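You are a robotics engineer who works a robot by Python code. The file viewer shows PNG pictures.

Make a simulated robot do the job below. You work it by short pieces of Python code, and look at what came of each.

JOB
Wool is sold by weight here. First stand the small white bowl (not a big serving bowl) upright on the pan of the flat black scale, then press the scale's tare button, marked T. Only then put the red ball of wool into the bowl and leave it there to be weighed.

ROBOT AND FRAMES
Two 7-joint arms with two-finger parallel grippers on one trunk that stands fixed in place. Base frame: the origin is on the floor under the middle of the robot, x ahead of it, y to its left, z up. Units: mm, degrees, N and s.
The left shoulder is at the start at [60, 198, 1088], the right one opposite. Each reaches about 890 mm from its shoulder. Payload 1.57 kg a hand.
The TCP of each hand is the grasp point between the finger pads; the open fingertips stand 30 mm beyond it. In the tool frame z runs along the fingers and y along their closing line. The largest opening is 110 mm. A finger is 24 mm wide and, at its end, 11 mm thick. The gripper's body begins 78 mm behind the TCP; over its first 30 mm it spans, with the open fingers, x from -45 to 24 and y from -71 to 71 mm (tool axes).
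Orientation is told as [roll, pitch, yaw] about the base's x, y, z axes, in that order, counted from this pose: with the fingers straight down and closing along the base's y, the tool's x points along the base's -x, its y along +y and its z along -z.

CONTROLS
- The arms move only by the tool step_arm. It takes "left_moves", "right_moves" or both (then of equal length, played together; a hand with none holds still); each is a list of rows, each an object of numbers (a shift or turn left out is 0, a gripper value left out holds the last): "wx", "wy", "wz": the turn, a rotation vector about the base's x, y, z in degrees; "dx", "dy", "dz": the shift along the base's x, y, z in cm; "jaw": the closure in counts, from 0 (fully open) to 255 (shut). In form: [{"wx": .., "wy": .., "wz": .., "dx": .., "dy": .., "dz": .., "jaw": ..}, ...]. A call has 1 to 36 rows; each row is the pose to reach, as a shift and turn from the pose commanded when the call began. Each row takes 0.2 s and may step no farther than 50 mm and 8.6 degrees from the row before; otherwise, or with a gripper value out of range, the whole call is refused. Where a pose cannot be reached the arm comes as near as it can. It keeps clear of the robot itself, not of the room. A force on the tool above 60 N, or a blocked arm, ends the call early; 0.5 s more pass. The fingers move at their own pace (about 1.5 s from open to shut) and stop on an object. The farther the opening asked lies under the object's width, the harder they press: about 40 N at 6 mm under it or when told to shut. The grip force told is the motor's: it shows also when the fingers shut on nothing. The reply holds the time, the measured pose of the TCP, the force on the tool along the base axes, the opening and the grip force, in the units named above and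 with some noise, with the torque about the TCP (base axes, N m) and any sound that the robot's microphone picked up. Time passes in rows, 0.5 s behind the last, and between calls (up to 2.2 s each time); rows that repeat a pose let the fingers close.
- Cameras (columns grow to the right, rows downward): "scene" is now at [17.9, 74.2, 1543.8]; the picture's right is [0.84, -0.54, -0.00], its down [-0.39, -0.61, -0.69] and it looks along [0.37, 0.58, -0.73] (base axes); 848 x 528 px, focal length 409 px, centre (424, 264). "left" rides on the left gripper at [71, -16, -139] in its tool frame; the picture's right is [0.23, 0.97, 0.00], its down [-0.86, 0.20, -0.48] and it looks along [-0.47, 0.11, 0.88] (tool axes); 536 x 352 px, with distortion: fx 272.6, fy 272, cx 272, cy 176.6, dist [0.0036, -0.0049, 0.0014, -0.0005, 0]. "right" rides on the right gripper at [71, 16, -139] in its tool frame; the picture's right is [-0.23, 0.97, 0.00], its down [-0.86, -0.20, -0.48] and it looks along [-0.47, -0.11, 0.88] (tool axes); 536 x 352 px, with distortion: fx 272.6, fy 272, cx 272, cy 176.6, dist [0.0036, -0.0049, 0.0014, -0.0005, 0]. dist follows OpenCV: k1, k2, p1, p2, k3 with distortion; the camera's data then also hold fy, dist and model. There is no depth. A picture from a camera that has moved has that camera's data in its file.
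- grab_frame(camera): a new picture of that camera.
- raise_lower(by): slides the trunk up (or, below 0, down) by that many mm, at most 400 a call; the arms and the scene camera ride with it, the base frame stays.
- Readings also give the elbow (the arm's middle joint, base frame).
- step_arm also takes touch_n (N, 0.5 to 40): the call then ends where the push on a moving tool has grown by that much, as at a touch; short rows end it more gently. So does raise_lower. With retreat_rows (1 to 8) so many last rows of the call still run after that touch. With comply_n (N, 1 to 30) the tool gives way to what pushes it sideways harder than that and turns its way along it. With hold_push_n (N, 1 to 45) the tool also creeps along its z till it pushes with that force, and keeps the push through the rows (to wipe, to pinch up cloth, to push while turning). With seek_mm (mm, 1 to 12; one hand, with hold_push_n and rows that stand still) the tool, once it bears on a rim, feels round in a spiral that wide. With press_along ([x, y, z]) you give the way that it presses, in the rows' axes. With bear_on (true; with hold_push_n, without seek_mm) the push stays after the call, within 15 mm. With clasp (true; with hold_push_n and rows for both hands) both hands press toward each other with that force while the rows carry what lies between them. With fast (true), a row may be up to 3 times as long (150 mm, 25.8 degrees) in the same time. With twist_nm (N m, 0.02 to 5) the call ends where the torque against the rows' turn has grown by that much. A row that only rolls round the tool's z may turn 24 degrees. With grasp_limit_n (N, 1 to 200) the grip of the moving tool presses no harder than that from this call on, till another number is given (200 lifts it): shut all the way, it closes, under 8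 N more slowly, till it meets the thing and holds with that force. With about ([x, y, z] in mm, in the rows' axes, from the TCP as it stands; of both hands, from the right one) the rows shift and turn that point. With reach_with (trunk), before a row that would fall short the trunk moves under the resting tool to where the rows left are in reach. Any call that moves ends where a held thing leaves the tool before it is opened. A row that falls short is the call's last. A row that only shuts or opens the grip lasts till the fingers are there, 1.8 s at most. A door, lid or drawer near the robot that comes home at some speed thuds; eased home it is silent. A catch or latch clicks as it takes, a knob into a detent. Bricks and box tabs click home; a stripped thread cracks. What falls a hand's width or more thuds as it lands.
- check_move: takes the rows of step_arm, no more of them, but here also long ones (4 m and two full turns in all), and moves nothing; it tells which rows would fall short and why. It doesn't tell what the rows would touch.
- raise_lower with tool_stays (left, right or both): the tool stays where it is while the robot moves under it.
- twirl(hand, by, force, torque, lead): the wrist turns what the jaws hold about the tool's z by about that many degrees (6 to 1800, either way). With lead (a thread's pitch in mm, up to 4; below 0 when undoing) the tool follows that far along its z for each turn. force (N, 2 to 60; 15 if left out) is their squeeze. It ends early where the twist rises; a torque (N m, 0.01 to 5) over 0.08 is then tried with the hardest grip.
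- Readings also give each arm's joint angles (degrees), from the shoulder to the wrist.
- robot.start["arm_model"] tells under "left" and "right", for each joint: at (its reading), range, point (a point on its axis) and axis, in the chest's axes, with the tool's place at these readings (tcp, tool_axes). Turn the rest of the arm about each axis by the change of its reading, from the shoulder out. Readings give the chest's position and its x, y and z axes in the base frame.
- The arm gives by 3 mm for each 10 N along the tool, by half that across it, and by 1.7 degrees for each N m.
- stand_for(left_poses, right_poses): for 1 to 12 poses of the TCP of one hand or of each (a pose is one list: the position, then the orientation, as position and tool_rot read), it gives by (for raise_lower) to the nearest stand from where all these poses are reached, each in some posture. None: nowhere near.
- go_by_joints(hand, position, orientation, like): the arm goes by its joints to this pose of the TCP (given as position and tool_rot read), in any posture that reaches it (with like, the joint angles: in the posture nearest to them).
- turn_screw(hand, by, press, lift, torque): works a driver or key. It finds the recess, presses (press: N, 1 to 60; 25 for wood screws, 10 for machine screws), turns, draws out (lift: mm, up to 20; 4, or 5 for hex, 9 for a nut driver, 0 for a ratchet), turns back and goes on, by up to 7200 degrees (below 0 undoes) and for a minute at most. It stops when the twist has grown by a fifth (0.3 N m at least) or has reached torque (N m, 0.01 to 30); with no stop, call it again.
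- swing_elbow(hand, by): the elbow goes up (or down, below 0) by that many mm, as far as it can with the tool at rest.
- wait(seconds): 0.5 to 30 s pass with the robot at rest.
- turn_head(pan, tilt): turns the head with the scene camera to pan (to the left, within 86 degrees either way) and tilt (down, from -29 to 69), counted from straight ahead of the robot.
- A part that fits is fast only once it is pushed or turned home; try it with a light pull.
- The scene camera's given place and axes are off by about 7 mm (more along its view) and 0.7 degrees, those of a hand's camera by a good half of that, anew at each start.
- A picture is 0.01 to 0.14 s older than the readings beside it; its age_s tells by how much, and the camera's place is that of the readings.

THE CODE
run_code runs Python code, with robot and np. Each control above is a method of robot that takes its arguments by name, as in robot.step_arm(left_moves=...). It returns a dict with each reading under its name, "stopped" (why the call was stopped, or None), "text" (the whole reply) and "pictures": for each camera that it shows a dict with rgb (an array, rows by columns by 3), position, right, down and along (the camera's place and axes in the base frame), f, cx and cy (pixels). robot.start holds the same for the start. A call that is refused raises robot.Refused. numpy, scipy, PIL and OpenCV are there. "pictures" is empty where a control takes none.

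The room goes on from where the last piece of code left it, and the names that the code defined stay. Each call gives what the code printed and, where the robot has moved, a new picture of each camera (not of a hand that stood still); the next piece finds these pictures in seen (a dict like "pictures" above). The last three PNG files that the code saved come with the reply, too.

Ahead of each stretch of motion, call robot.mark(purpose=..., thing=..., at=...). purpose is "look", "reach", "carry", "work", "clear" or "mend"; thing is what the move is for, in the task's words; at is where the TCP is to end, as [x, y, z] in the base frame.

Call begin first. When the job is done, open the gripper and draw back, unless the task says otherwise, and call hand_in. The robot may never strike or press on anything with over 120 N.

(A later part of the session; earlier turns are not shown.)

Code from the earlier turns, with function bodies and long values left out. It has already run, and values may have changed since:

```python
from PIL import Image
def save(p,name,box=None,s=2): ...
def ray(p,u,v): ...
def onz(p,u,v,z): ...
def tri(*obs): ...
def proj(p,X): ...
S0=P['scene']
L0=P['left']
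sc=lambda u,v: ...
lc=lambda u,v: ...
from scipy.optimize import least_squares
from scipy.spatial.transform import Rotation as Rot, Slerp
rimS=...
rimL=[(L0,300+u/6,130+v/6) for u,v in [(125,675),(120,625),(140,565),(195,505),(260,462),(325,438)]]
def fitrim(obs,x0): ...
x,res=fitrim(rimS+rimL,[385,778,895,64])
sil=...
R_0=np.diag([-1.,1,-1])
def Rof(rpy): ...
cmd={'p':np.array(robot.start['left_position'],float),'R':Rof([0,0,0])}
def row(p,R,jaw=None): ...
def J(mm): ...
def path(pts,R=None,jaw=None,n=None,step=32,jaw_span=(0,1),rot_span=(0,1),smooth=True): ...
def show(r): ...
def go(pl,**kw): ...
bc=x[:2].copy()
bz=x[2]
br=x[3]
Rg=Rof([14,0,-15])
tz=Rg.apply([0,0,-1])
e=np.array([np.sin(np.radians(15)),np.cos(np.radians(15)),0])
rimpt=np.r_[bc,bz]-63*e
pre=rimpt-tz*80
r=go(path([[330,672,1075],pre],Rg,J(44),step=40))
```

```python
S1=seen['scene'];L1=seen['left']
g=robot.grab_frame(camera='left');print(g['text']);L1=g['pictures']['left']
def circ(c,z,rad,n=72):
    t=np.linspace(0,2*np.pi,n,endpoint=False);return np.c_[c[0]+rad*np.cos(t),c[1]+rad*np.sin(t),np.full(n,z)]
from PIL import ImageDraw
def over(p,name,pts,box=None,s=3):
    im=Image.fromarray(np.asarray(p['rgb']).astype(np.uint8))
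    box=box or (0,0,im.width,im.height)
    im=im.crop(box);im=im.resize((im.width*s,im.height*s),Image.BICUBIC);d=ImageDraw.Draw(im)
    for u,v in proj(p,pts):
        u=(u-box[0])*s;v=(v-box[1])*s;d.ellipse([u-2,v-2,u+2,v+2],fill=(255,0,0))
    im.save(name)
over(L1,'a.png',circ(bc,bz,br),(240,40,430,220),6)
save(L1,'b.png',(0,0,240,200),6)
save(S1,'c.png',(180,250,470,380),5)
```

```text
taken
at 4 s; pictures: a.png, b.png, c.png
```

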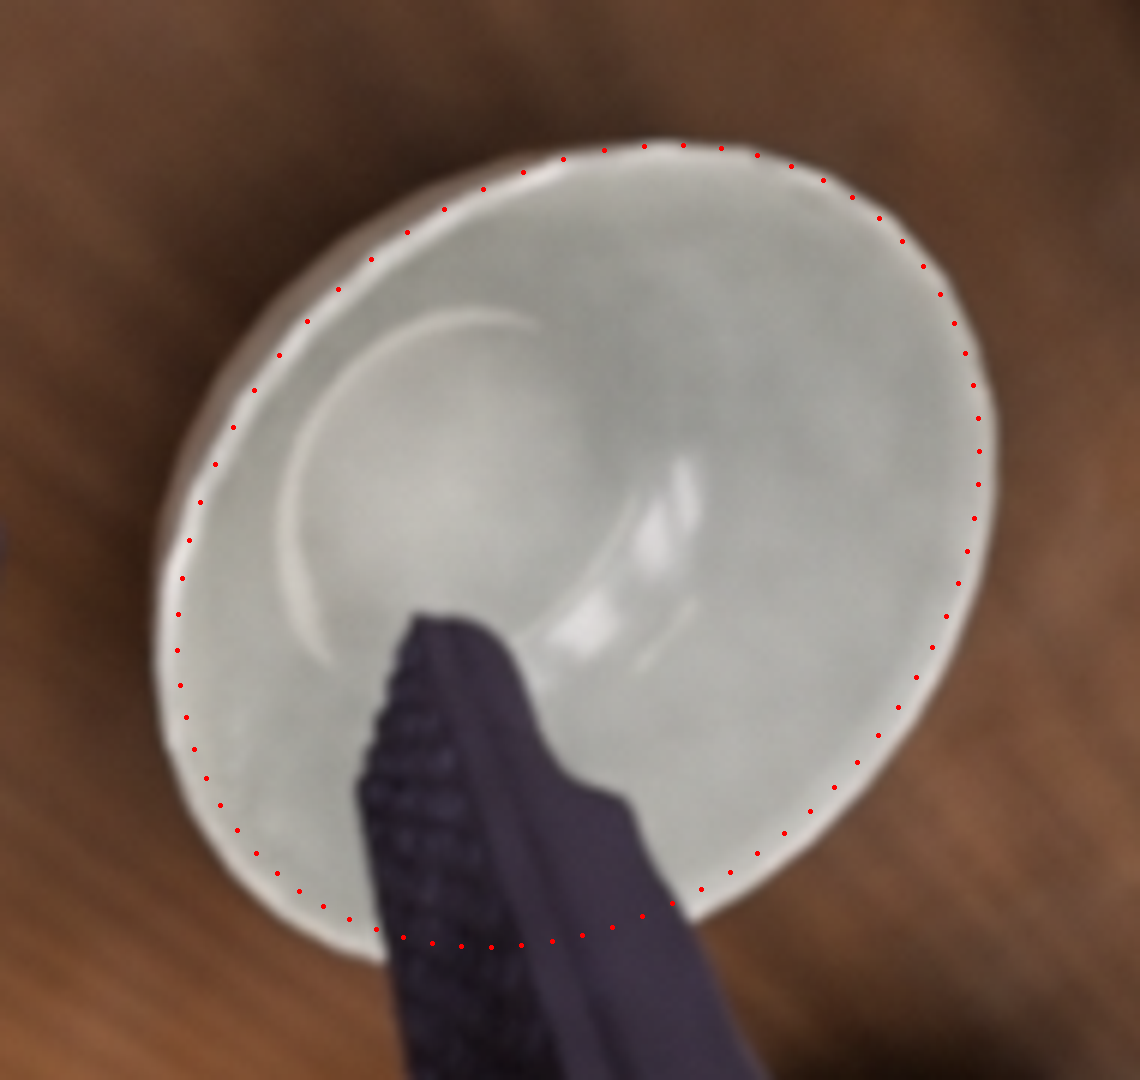

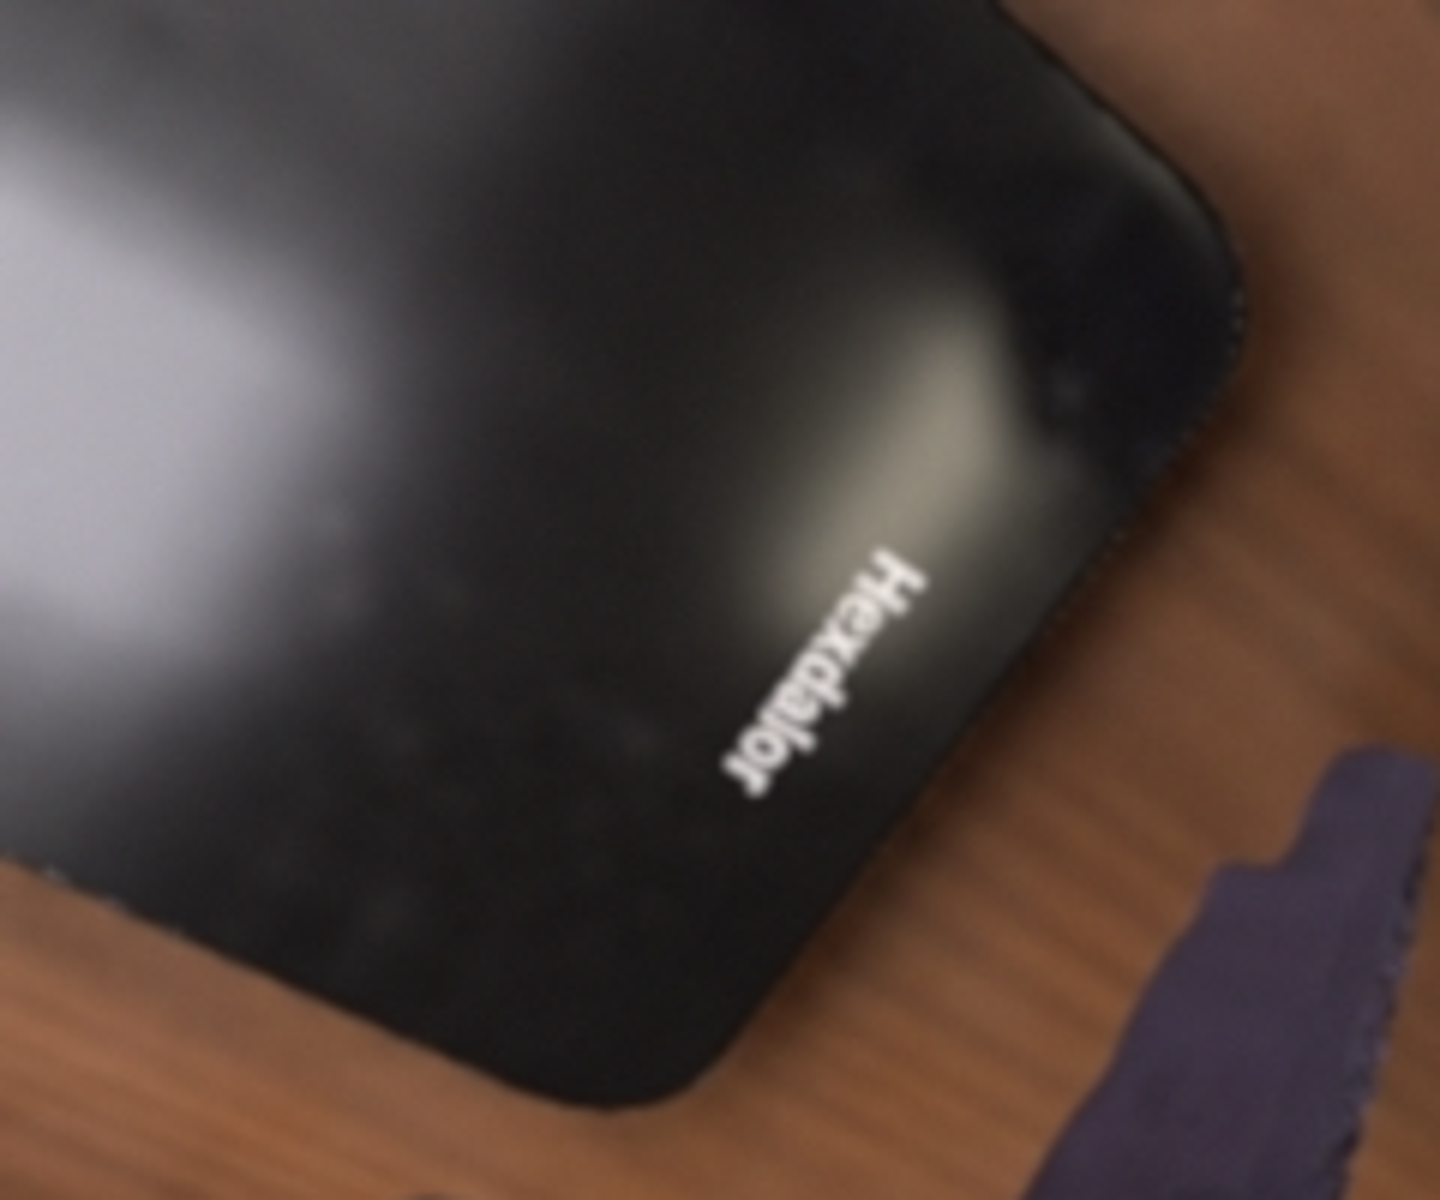

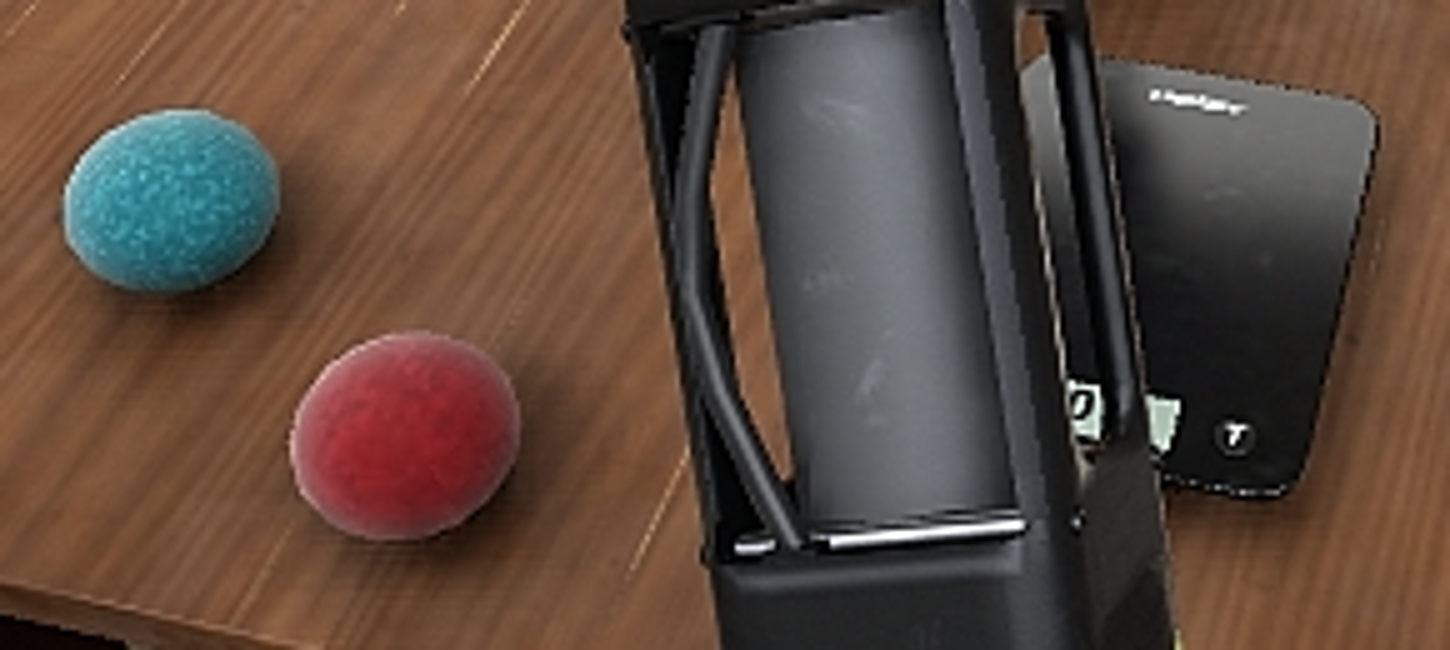

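```python
rim1=[(L1,240+u/6,40+v/6) for u,v in [(670,140),(790,157),(890,215),(965,322),(997,460),(975,600),(900,750),(790,862),(700,918),(375,961),(270,905),(185,785),(157,660),(180,535),(250,388),(337,290),(445,210),(540,167)]]
for obs in (rim1+rimL, rim1+rimS, rim1+rimS+rimL):
    print(*fitrim(obs,x))
print('logo',tri((L1,826/6,674/6),lc(805,562)),tri((L1,826/6,674/6),lc(805,562),sc(998,602)))
print({k:v for k,v in L1.items() if k!='rgb'})
def toolpts(r,pts):
    Rm=Rof(r['left_tool_rot']).as_matrix()@R_0
    return np.array(r['left_position'])+np.array(pts)@Rm.T
h=r['left_opening']/2
over(L1,'a.png',toolpts(r,[[sx*12,sy*h,z] for sx in(-1,1) for sy in(-1,1) for z in (30,15,0,-15)]),(150,100,400,260),6)
```

```text
[384.7 775.9 903.8  65.7] [ 0.3  0.3 -0.1 -0.8 -0.4 -0.2  0.6  0.3 -0.2  0.4  0.4  0.2  0.9  0.1
  0.1 -0.3 -0.2 -0.1 -1.1 -0.5 -0.3 -1.   0.1  1.4]
[386.2 778.8 896.9  66.7] [-0.5 -0.3 -0.2 -0.2  1.   2.   3.4  3.6  3.2  3.1  2.5  1.4  1.3  0.
 -0.5 -1.1 -1.2 -1.2 -1.3 -1.2 -3.1 -4.2 -5.3 -3.3 -0.4  0.3 -0.1  0.8
  1.8]
[386.4 778.9 897.1  66.5] [-0.   0.2  0.1 -0.   1.1  1.9  3.3  3.4  3.1  3.1  2.6  1.7  1.8  0.6
  0.1 -0.5 -0.6 -0.6 -1.5 -1.5 -3.3 -4.4 -5.4 -3.1 -0.   0.8  0.5  1.6
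  2.5  0.3 -0.1 -1.  -2.8 -2.4 -1.5]
logo (array([352.5, 609.9, 862.9]), [1.1, 1.1]) (array([351.7, 609.7, 860.5]), [2.5, 1.4, 3.3])
{'position': array([ 280.8,  668.1, 1105.9]), 'right': array([0. , 1. , 0.2]), 'down': array([ 0.8, -0.1,  0.5]), 'along': array([ 0.5,  0.2, -0.8]), 'f': 272.6, 'cx': 272.0, 'cy': 176.6, 'fy': 272.0, 'dist': array([ 0., -0.,  0., -0.,  0.]), 'model': 'radial', 'age_s': 0.035}
at 4 s; pictures: a.png
```

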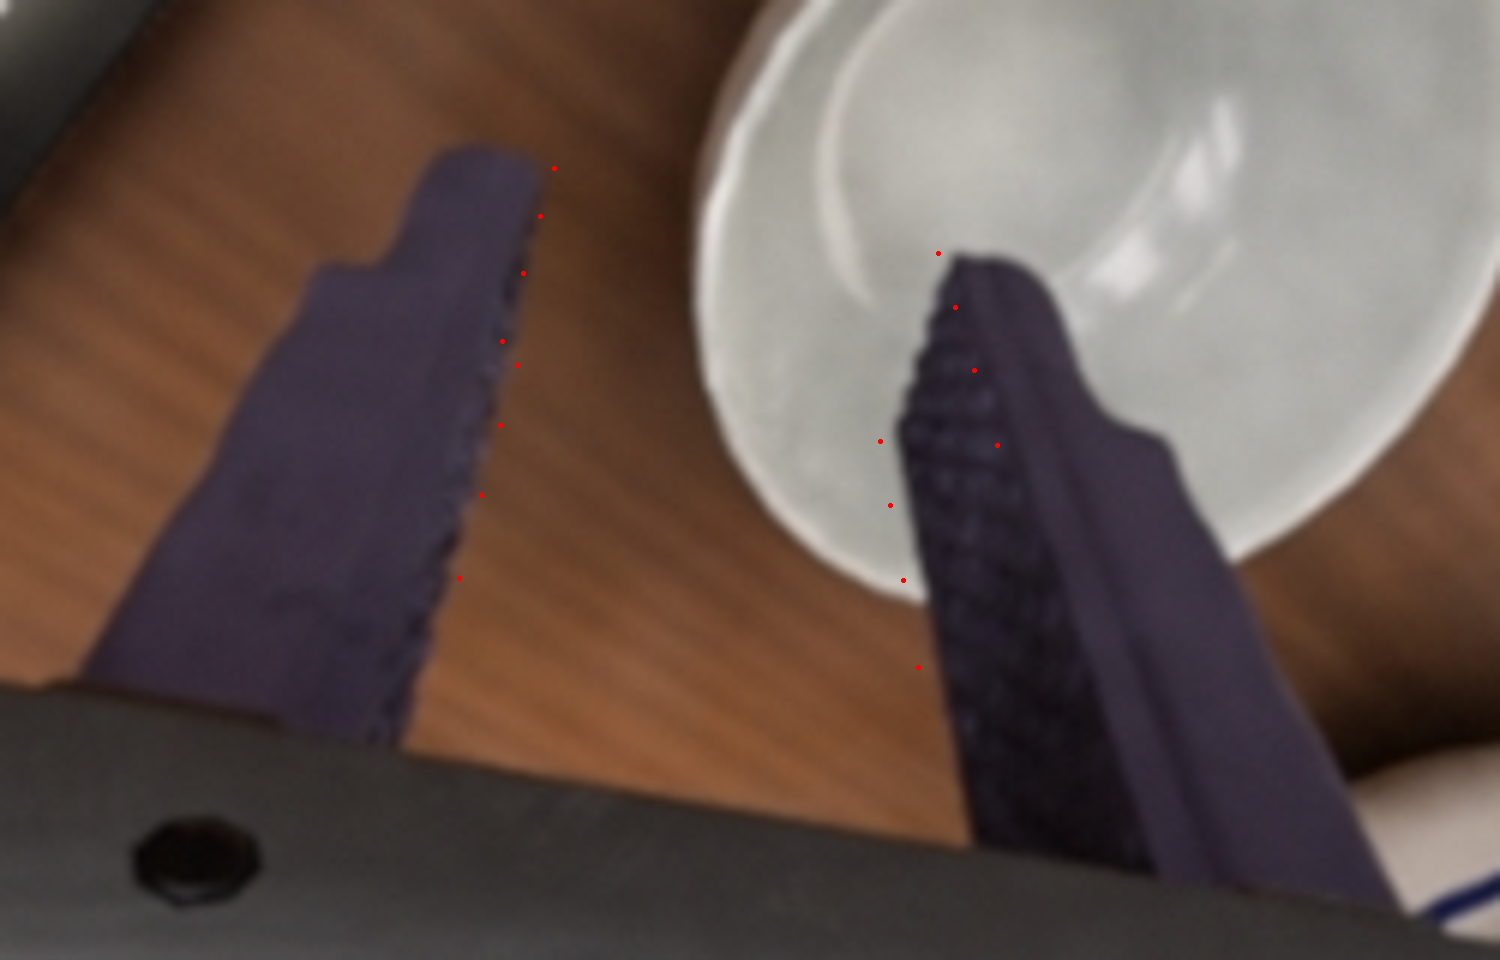

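```python
cmd['p']=np.array(r['left_position'],float)
bc=np.array([384.9,776.4]);bz=902.;br=66.
rimpt=np.r_[bc,bz]-64.5*e
gp=rimpt-tz*4
print(gp)
robot.mark(purpose='reach',thing='small white bowl',at=[float(v) for v in gp])
rows,end,ps=path([gp],n=7)
rows+= [row(gp,Rg,cmd['jaw']),row(gp,Rg,255)]
end['jaw']=255
r=go((rows,end,ps),grasp_limit_n=35)
print(r['text'])
```

```text
[368.  713.2 905.9]
{'stopped': None, 'time_s': 7.0, 'left_position': [369.6, 715.3, 910.1], 'left_tool_rot': [15.5, 0.2, -14.7], 'left_ft_force': [-1.1, 1.1, 7.2], 'left_mean force': [0.13, 0.49, 1.22], 'left_wrist_torque': [0.74, -0.16, 0.11], 'left_opening': 3.5, 'left_grip_force': 33.6, 'left_joint angles': [64.2, 26.5, 13.9, 78.8, -31.7, 47.7, -52.9], 'left_elbow': [141.8, 426.8, 1281.5], "left joints allow a turn about the tool's z of": [130.0, -270.0], 'chest position': [1.9, 0.9, 1087.5]}
time_s: 7.0
left_position: [369.6, 715.3, 910.1]
left_tool_rot: [15.5, 0.2, -14.7]
left_ft_force: [-1.1, 1.1, 7.2]
left_mean force: [0.13, 0.49, 1.22]
left_wrist_torque: [0.74, -0.16, 0.11]
left_opening: 3.5
left_grip_force: 33.6
left_joint angles: [64.2, 26.5, 13.9, 78.8, -31.7, 47.7, -52.9]
left_elbow: [141.8, 426.8, 1281.5]
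right_position: [461.4, 18.2, 1093.0]
right_tool_rot: [-0.1, 0.1, 0.0]
right_ft_force: [-0.4, 0.4, -0.3]
right_mean force: [0.09, 0.05, -0.04]
right_wrist_torque: [-0.03, -0.03, -0.01]
right_opening: 110.1
right_grip_force: 0.1
right_joint angles: [-51.8, 28.3, -21.8, 86.4, -7.1, 77.8, 33.5]
right_elbow: [179.2, -163.6, 1371.3]
left joints allow a turn about the tool's z of: [130.0, -270.0]
trunk travel left (down, up): [-536.0, 54.0]
chest position: [1.9, 0.9, 1087.5]
chest axes: [[1.0, 0.0001, -0.0009], [-0.0001, 1.0, -0.0011], [0.0009, 0.0011, 1.0]]
head pan, tilt: [57.4, 46.4]
at 7 s; pictures: scene, left
```

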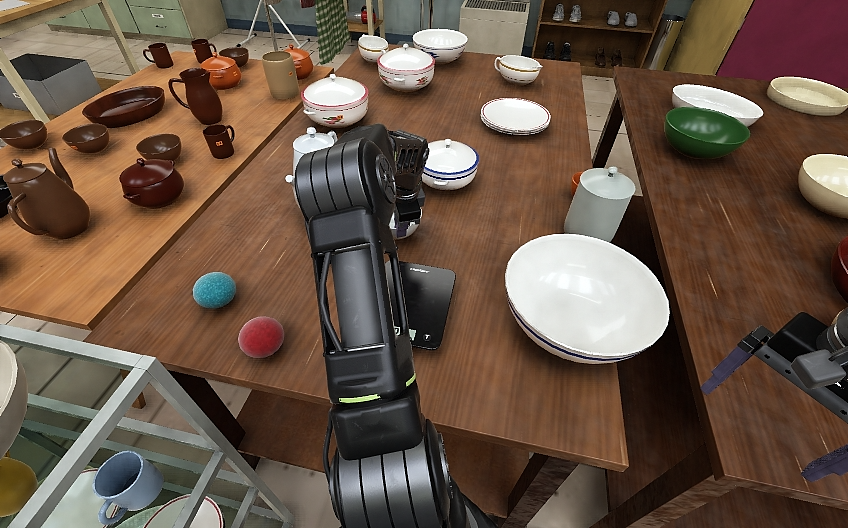

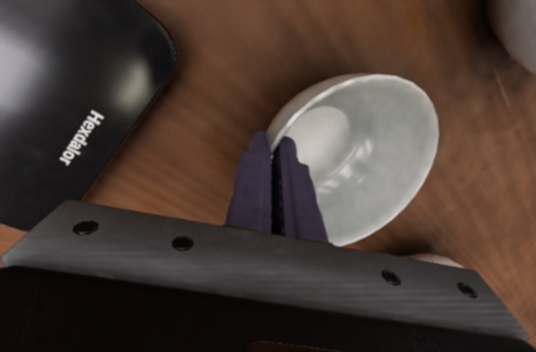

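```python
L2=robot.grab_frame(camera='left')['pictures']['left'];r2=r
over(L2,'a.png',circ(bc,bz,br),(230,55,460,260),6)
```

```text
at 7 s; pictures: a.png
```

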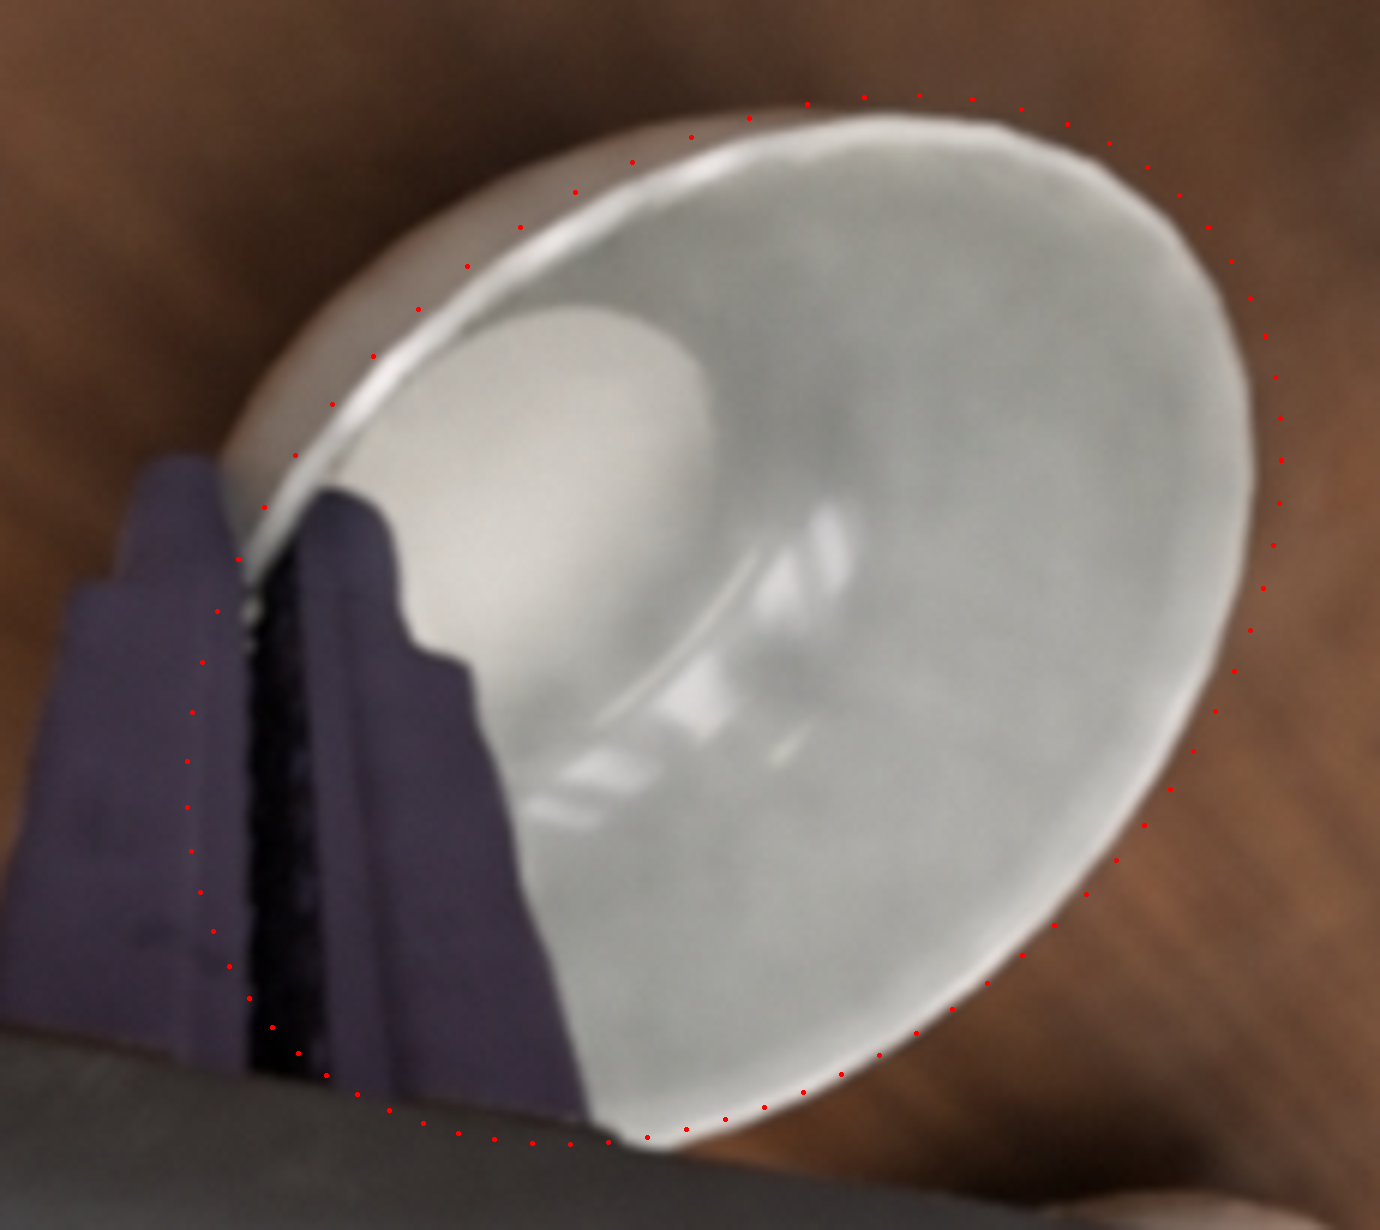

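```python
rim2=[(L2,230+u/6,55+v/6) for u,v in [(255,535),(300,465),(360,380),(440,305),(530,237),(630,182),(740,142),(880,116),(1000,126),(1100,162),(1172,222),(1222,305),(1248,390),(1255,480),(1243,580),(1210,680),(1160,785),(1090,880),(1020,957),(930,1030),(840,1085),(750,1128),(665,1150)]]
def fit3(obs,rad,x0,extra=None):
    def f(x):
        n=np.array([x[3],x[4],1.]);n/=np.linalg.norm(n);out=[]
        for p,u,v in obs:
            o,d=ray(p,u,v);X=o+d*((x[:3]-o)@n)/(d@n);out.append(np.linalg.norm(X-x[:3])-rad)
        if extra: out+=extra(x[:3],n)
        return out
    q=least_squares(f,x0);n=np.array([q.x[3],q.x[4],1.]);return q.x[:3],n/np.linalg.norm(n),q.fun
Rm=Rof(r2['left_tool_rot']).as_matrix()@R_0;pt=np.array(r2['left_position'])
def ex(c,n):
    t=((c-pt)@n)/(Rm[:,2]@n);X=pt+t*Rm[:,2]
    return [2*(np.linalg.norm(X-c)-64)]
for rad in (65,66,67):
  for xx in (None,ex):
    c,n,res=fit3(rim2,rad,[385,776,902,0,0],xx)
    t=((c-pt)@n)/(Rm[:,2]@n)
    print(rad,c,'tilt radial',np.degrees(np.arcsin(n@e)).round(1),'side',np.degrees(np.arcsin(n@np.cross(e,[0,0,1]))).round(1),'rms',res.std().round(2),'rim at tool z',t.round(1),np.linalg.norm(pt+t*Rm[:,2]-c).round(1),'c tool',(c-pt)@Rm)
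```

```text
65 [385.  773.6 904.8] tilt radial 1.6 side -1.1 rms 0.24 rim at tool z 3.8 59.3 c tool [-0.1 56.7 21.3]
65 [386.2 778.8 899.8] tilt radial 0.8 side -3.6 rms 0.88 rim at tool z 9.8 63.0 c tool [ 0.  60.5 27.5]
66 [386.5 775.  902.7] tilt radial 1.6 side -1.1 rms 0.24 rim at tool z 5.9 60.5 c tool [-1.2 57.8 23.7]
66 [387.5 778.9 898.9] tilt radial 1.0 side -2.9 rms 0.67 rim at tool z 10.5 63.3 c tool [-1.2 60.7 28.4]
67 [388.  776.4 900.6] tilt radial 1.6 side -1.1 rms 0.25 rim at tool z 8.1 61.7 c tool [-2.3 59.  26.2]
67 [388.7 779.  898.1] tilt radial 1.2 side -2.3 rms 0.47 rim at tool z 11.2 63.5 c tool [-2.3 60.9 29.3]
at 7 s; pictures: none, as the robot has not moved
```

```python
ct=np.array([-1,58.5,24.])
Rc=Rof([18.5,0,-15])
tgt=np.array([301,558.])
hov=np.r_[tgt,948]-Rc.as_matrix()@R_0@ct
print(hov)
robot.mark(purpose='carry',thing='small white bowl',at=[float(v) for v in hov-[0,0,24]])
pl=path([gp+[0,0,72],[hov[0]+15,hov[1]+40,978],hov],Rc,step=30,rot_span=(0,.15),n=17)
print(pl[2])
r=go(pl)
L3=robot.grab_frame(camera='left')['pictures']['left'];r3=r
save(L3,'a.png',(230,55,460,260),6)
```

```text
[283.7 497.3 952.2]
[[368.  713.2 908.7]
 [368.  713.2 916.9]
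 [367.9 713.1 929.6]
 [367.2 711.3 946. ]
 [363.5 701.9 962.4]
 [356.2 683.4 971.6]
 [347.6 661.5 976. ]
 [338.5 638.4 977.7]
 [329.2 614.8 977.9]
 [320.1 591.6 977.4]
 [311.4 569.4 976.2]
 [303.4 548.8 974. ]
 [296.4 530.8 970.1]
 [290.9 516.5 964.1]
 [287.  506.1 957.9]
 [284.6 499.6 953.7]
 [283.7 497.3 952.2]]
{'stopped': None, 'time_s': 10.7, 'left_position': [284.3, 497.2, 951.1], 'left_tool_rot': [18.4, 0.0, -14.9], 'left_ft_force': [0.0, 0.1, -1.6], 'left_wrist_torque': [-0.12, 0.03, 0.04], 'left_opening': 3.1, 'left_grip_force': 33.2, 'left_joint angles': [59.6, -13.9, 16.5, 134.2, -36.4, 33.9, -32.4], 'left_elbow': [46.5, 264.8, 1389.4], "left joints allow a turn about the tool's z of": [150.0, -280.0], 'chest position': [2.1, 0.8, 1087.3]}
at 11 s; pictures: scene, left, a.png
```

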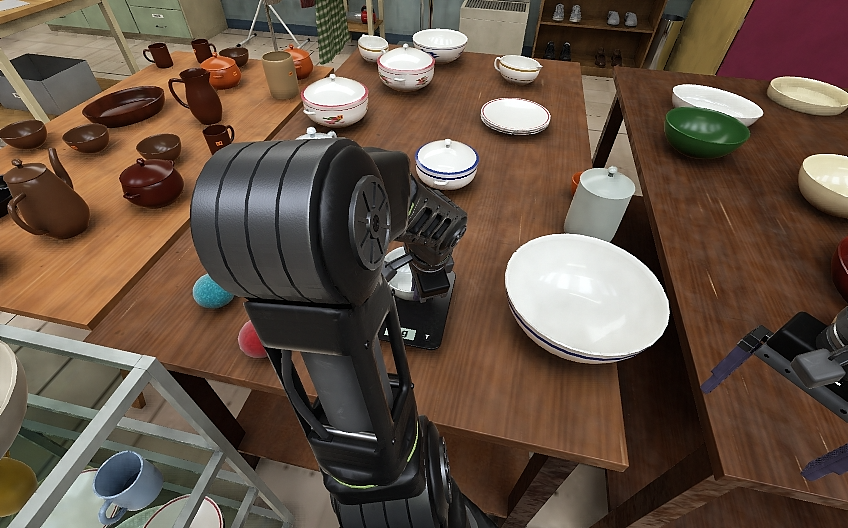

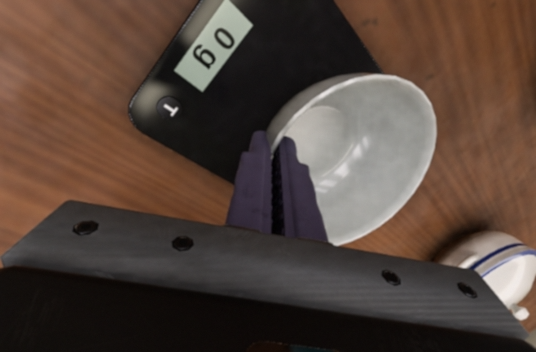

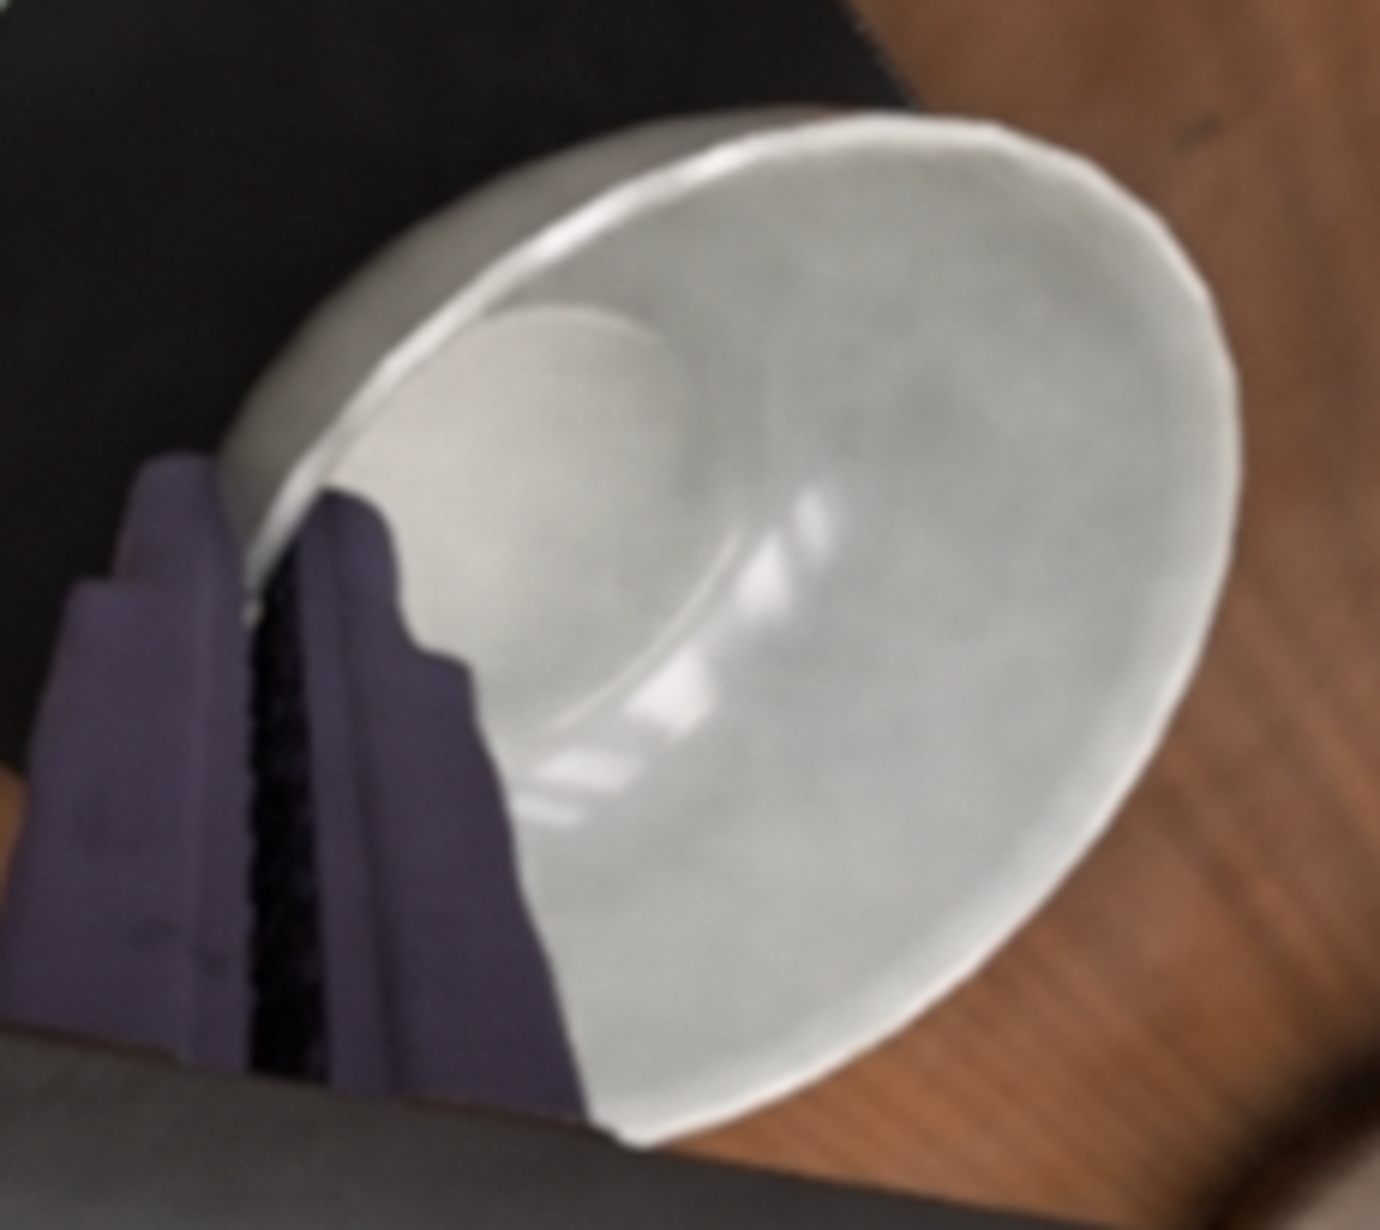

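```python
rim3=[(L3,230+u/6,55+v/6) for u,v in [(255,535),(298,466),(385,357),(440,305),(530,236),(630,180),(740,138),(875,114),(993,124),(1090,160),(1160,218),(1212,298),(1237,385),(1243,475),(1232,570),(1200,675),(1150,775),(1060,895),(975,977),(880,1050),(750,1120),(645,1149)]]
c,n,res=fit3(rim3,66,[301,558,948,0,0])
print(c,'tilt radial',np.degrees(np.arcsin(n@e)).round(1),'side',np.degrees(np.arcsin(n@np.cross(e,[0,0,1]))).round(1),res.std())
save(L3,'a.png',(110,0,280,160),8)
```

```text
[302.3 556.4 947.7] tilt radial -0.2 side -0.9 0.1888476742731409
at 11 s; pictures: a.png
```

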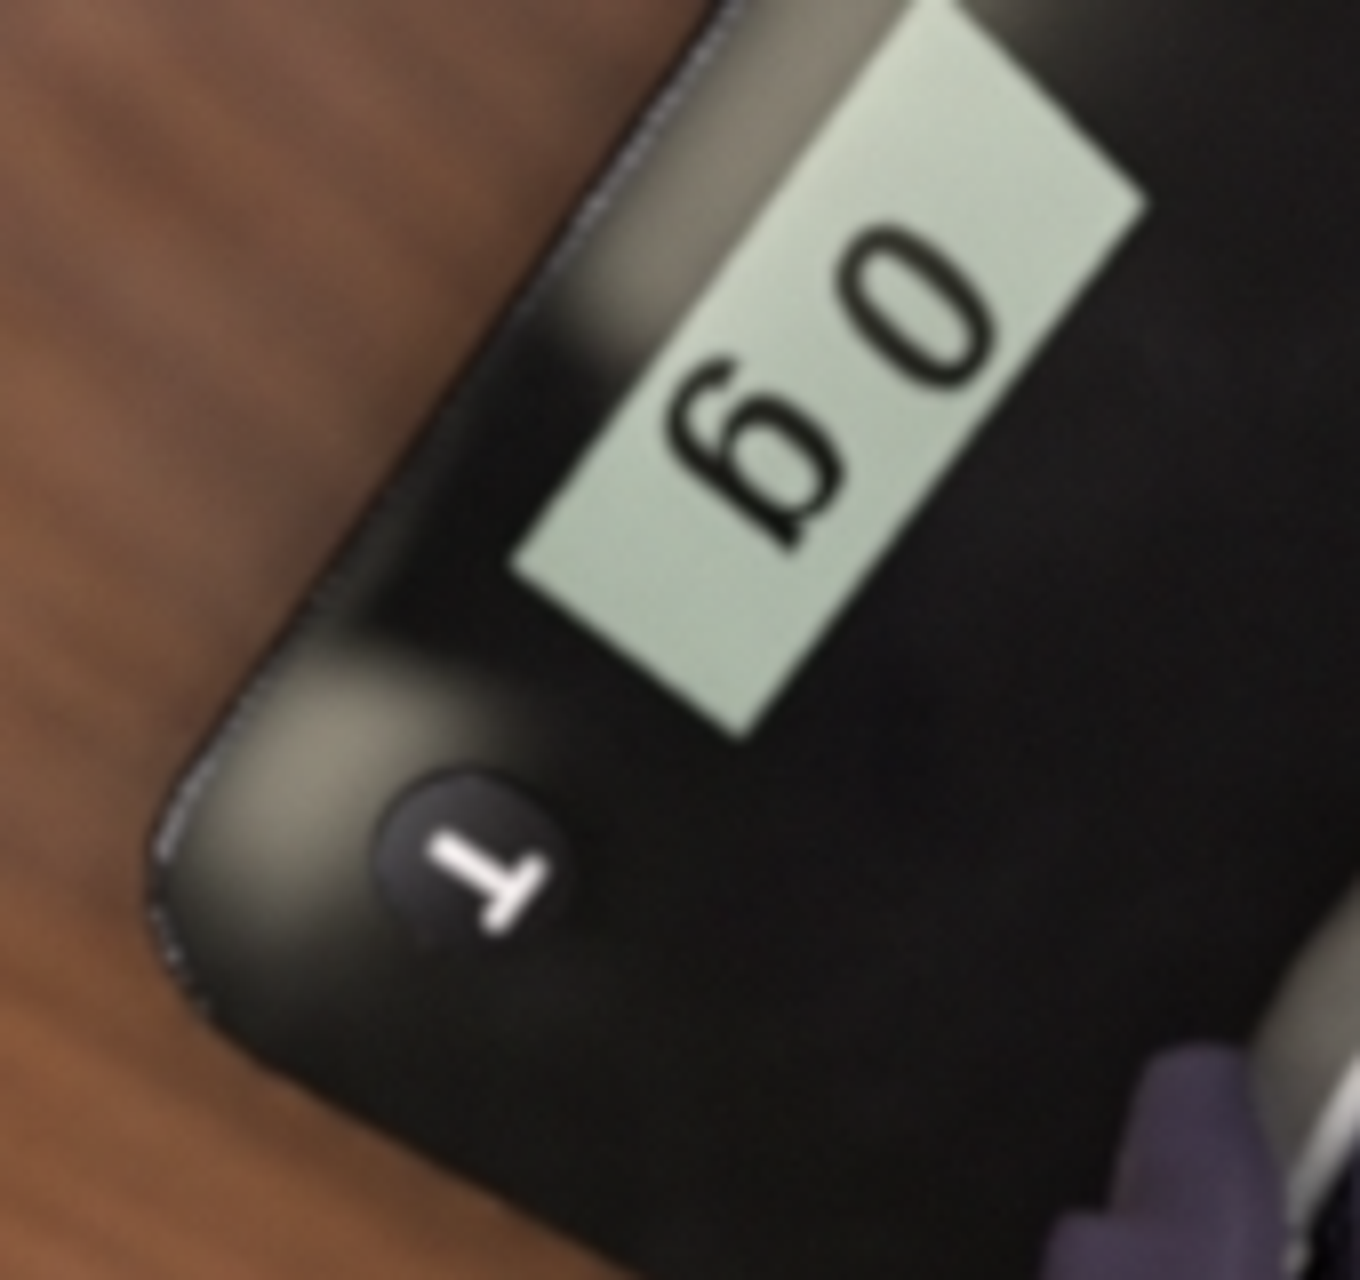

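```python
l3=lambda u,v:(L3,110+u/8,v/8)
print(tri(l3(740,742),lc(578,356)),tri(l3(508,566),lc(545,316)),tri(l3(1150,203),lc(673,291)))
print('T',tri(l3(485,877),sc(1027,868)),onz(*l3(485,877),865))
robot.mark(purpose='carry',thing='small white bowl',at=[float(v) for v in hov-[0,0,25]])
ds=[3,7,11,14]+list(np.arange(15.5,42,1.5))
rows=[row(hov-[0,0,d],Rc) for d in ds]
r=go((rows,dict(p=hov-[0,0,ds[-1]]),None),touch_n=2.0)
print(r['text'][:300])
```

```text
(array([261.3, 471.3, 857.2]), [0.1, 0.1]) (array([243.4, 453.7, 858.9]), [0.6, 0.6]) (array([216.6, 514.3, 861.8]), [0.2, 0.2])
T (array([265. , 446.1, 868.7]), [2.6, 2.6]) [268.9 445.7 865. ]
{'stopped': "stopped in row 15 (left hand): the force on the tool changed by as much as was asked; the commanded pose now lies on the row's line, as far along as the tool got", 'time_s': 14.2, 'left_position': [284.3, 499.9, 925.6], 'left_tool_rot': [18.4, 0.0, -14.9], 'left_ft_force': [0.2, -0.5, -1.1], 'left_wrist_torque': [-0.1, 0.02, 0.0], 'left_opening': 3.1, 'left_grip_force': 33.1, 'left_joint angles': [61.8, -10.1, 17.7, 135.5, -42.8, 29.9, -26.2], 'left_elbow': [57.7, 282.4, 1386.6], "left joints allow a turn about the tool's z of": [150.0, -270.0], 'chest position': [2.1, 0.8, 1087.3]}
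time_s: 14.2
left_position: [284.3, 499.9, 925.6]
left_tool_rot: [18.4, 0.0, -14.9]
left_ft_force: [0.2, -0.5, -1.1]
left_wrist_torque: [-0.1, 0.02, 0.0]
left_opening: 3.1
left_grip_force: 33.1
left_joint angles: [61.8, -10.1, 17.7, 135.5, -42.8, 29.9, -26.2]
left_elbow: [57.7, 282.4, 1386.6]
right_
at 14 s; pictures: scene, left
```

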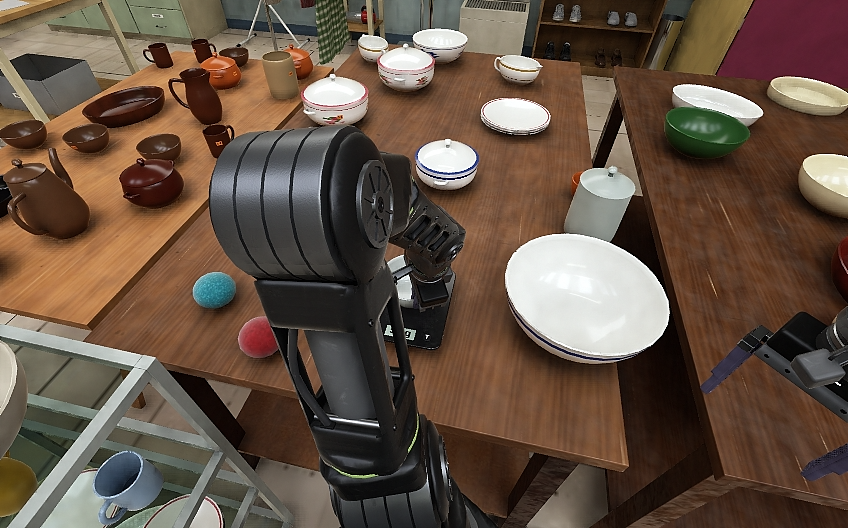

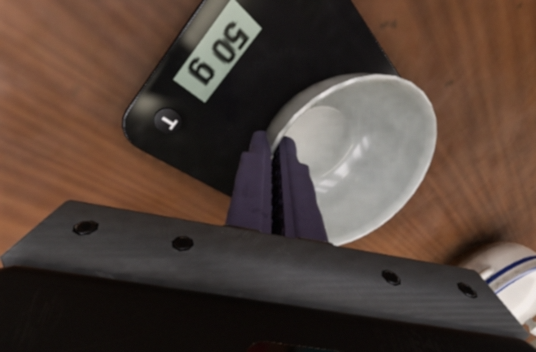

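```python
L4=seen['left'];r4=r
p0=cmd['p'].copy();tzc=Rc.apply([0,0,-1])
out=p0-tzc*38
robot.mark(purpose='clear',thing='small white bowl',at=[float(v) for v in out])
rows=[row(p0,Rc,J(28))]+[row(p0-tzc*d,Rc,J(28)) for d in (4,13,26,38)]
r=go((rows,dict(p=out,jaw=J(28)),None))
assert not r['stopped'] and r['left_opening']>20
Rv=Rof([0,0,-15])
Th=np.array([269.5,446.5,915.])
robot.mark(purpose='reach',thing='tare button T',at=[269.5,446.5,894.])
pl=path([[270,448,968],Th],Rv,255,n=8,jaw_span=(0.05,.7),rot_span=(0,.9))
r=go(pl)
L5=robot.grab_frame(camera='left')['pictures']['left'];r5=r
save(L4,'a.png',(110,0,280,160),8)
save(L5,'b.png',(190,0,400,200),7)
```

```text
{'stopped': None, 'time_s': 16.4, 'left_position': [282.0, 487.1, 961.7], 'left_tool_rot': [18.4, 0.0, -14.9], 'left_ft_force': [-0.6, 0.3, 0.2], 'left_wrist_torque': [0.01, 0.02, -0.01], 'left_opening': 28.2, 'left_grip_force': 0.0, 'left_joint angles': [57.8, -16.8, 16.0, 135.6, -34.9, 35.5, -32.8], 'left_elbow': [37.9, 253.3, 1390.9], "left joints allow a turn about the tool's z of": [150.0, -280.0], 'chest position': [1.9, 0.6, 1087.3]}
{'stopped': None, 'time_s': 18.5, 'left_position': [270.0, 445.8, 914.9], 'left_tool_rot': [0.1, 0.1, -15.0], 'left_ft_force': [0.1, 0.8, 0.9], 'left_wrist_torque': [0.02, -0.01, 0.01], 'left_opening': 0.2, 'left_grip_force': 19.2, 'left_joint angles': [52.9, -7.5, 7.8, 131.8, -19.7, 42.7, -47.0], 'left_elbow': [62.8, 298.0, 1380.3], "left joints allow a turn about the tool's z of": [130.0, -260.0], 'chest position': [2.0, 0.7, 1087.3]}
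at 18 s; pictures: scene, left, a.png, b.png
```

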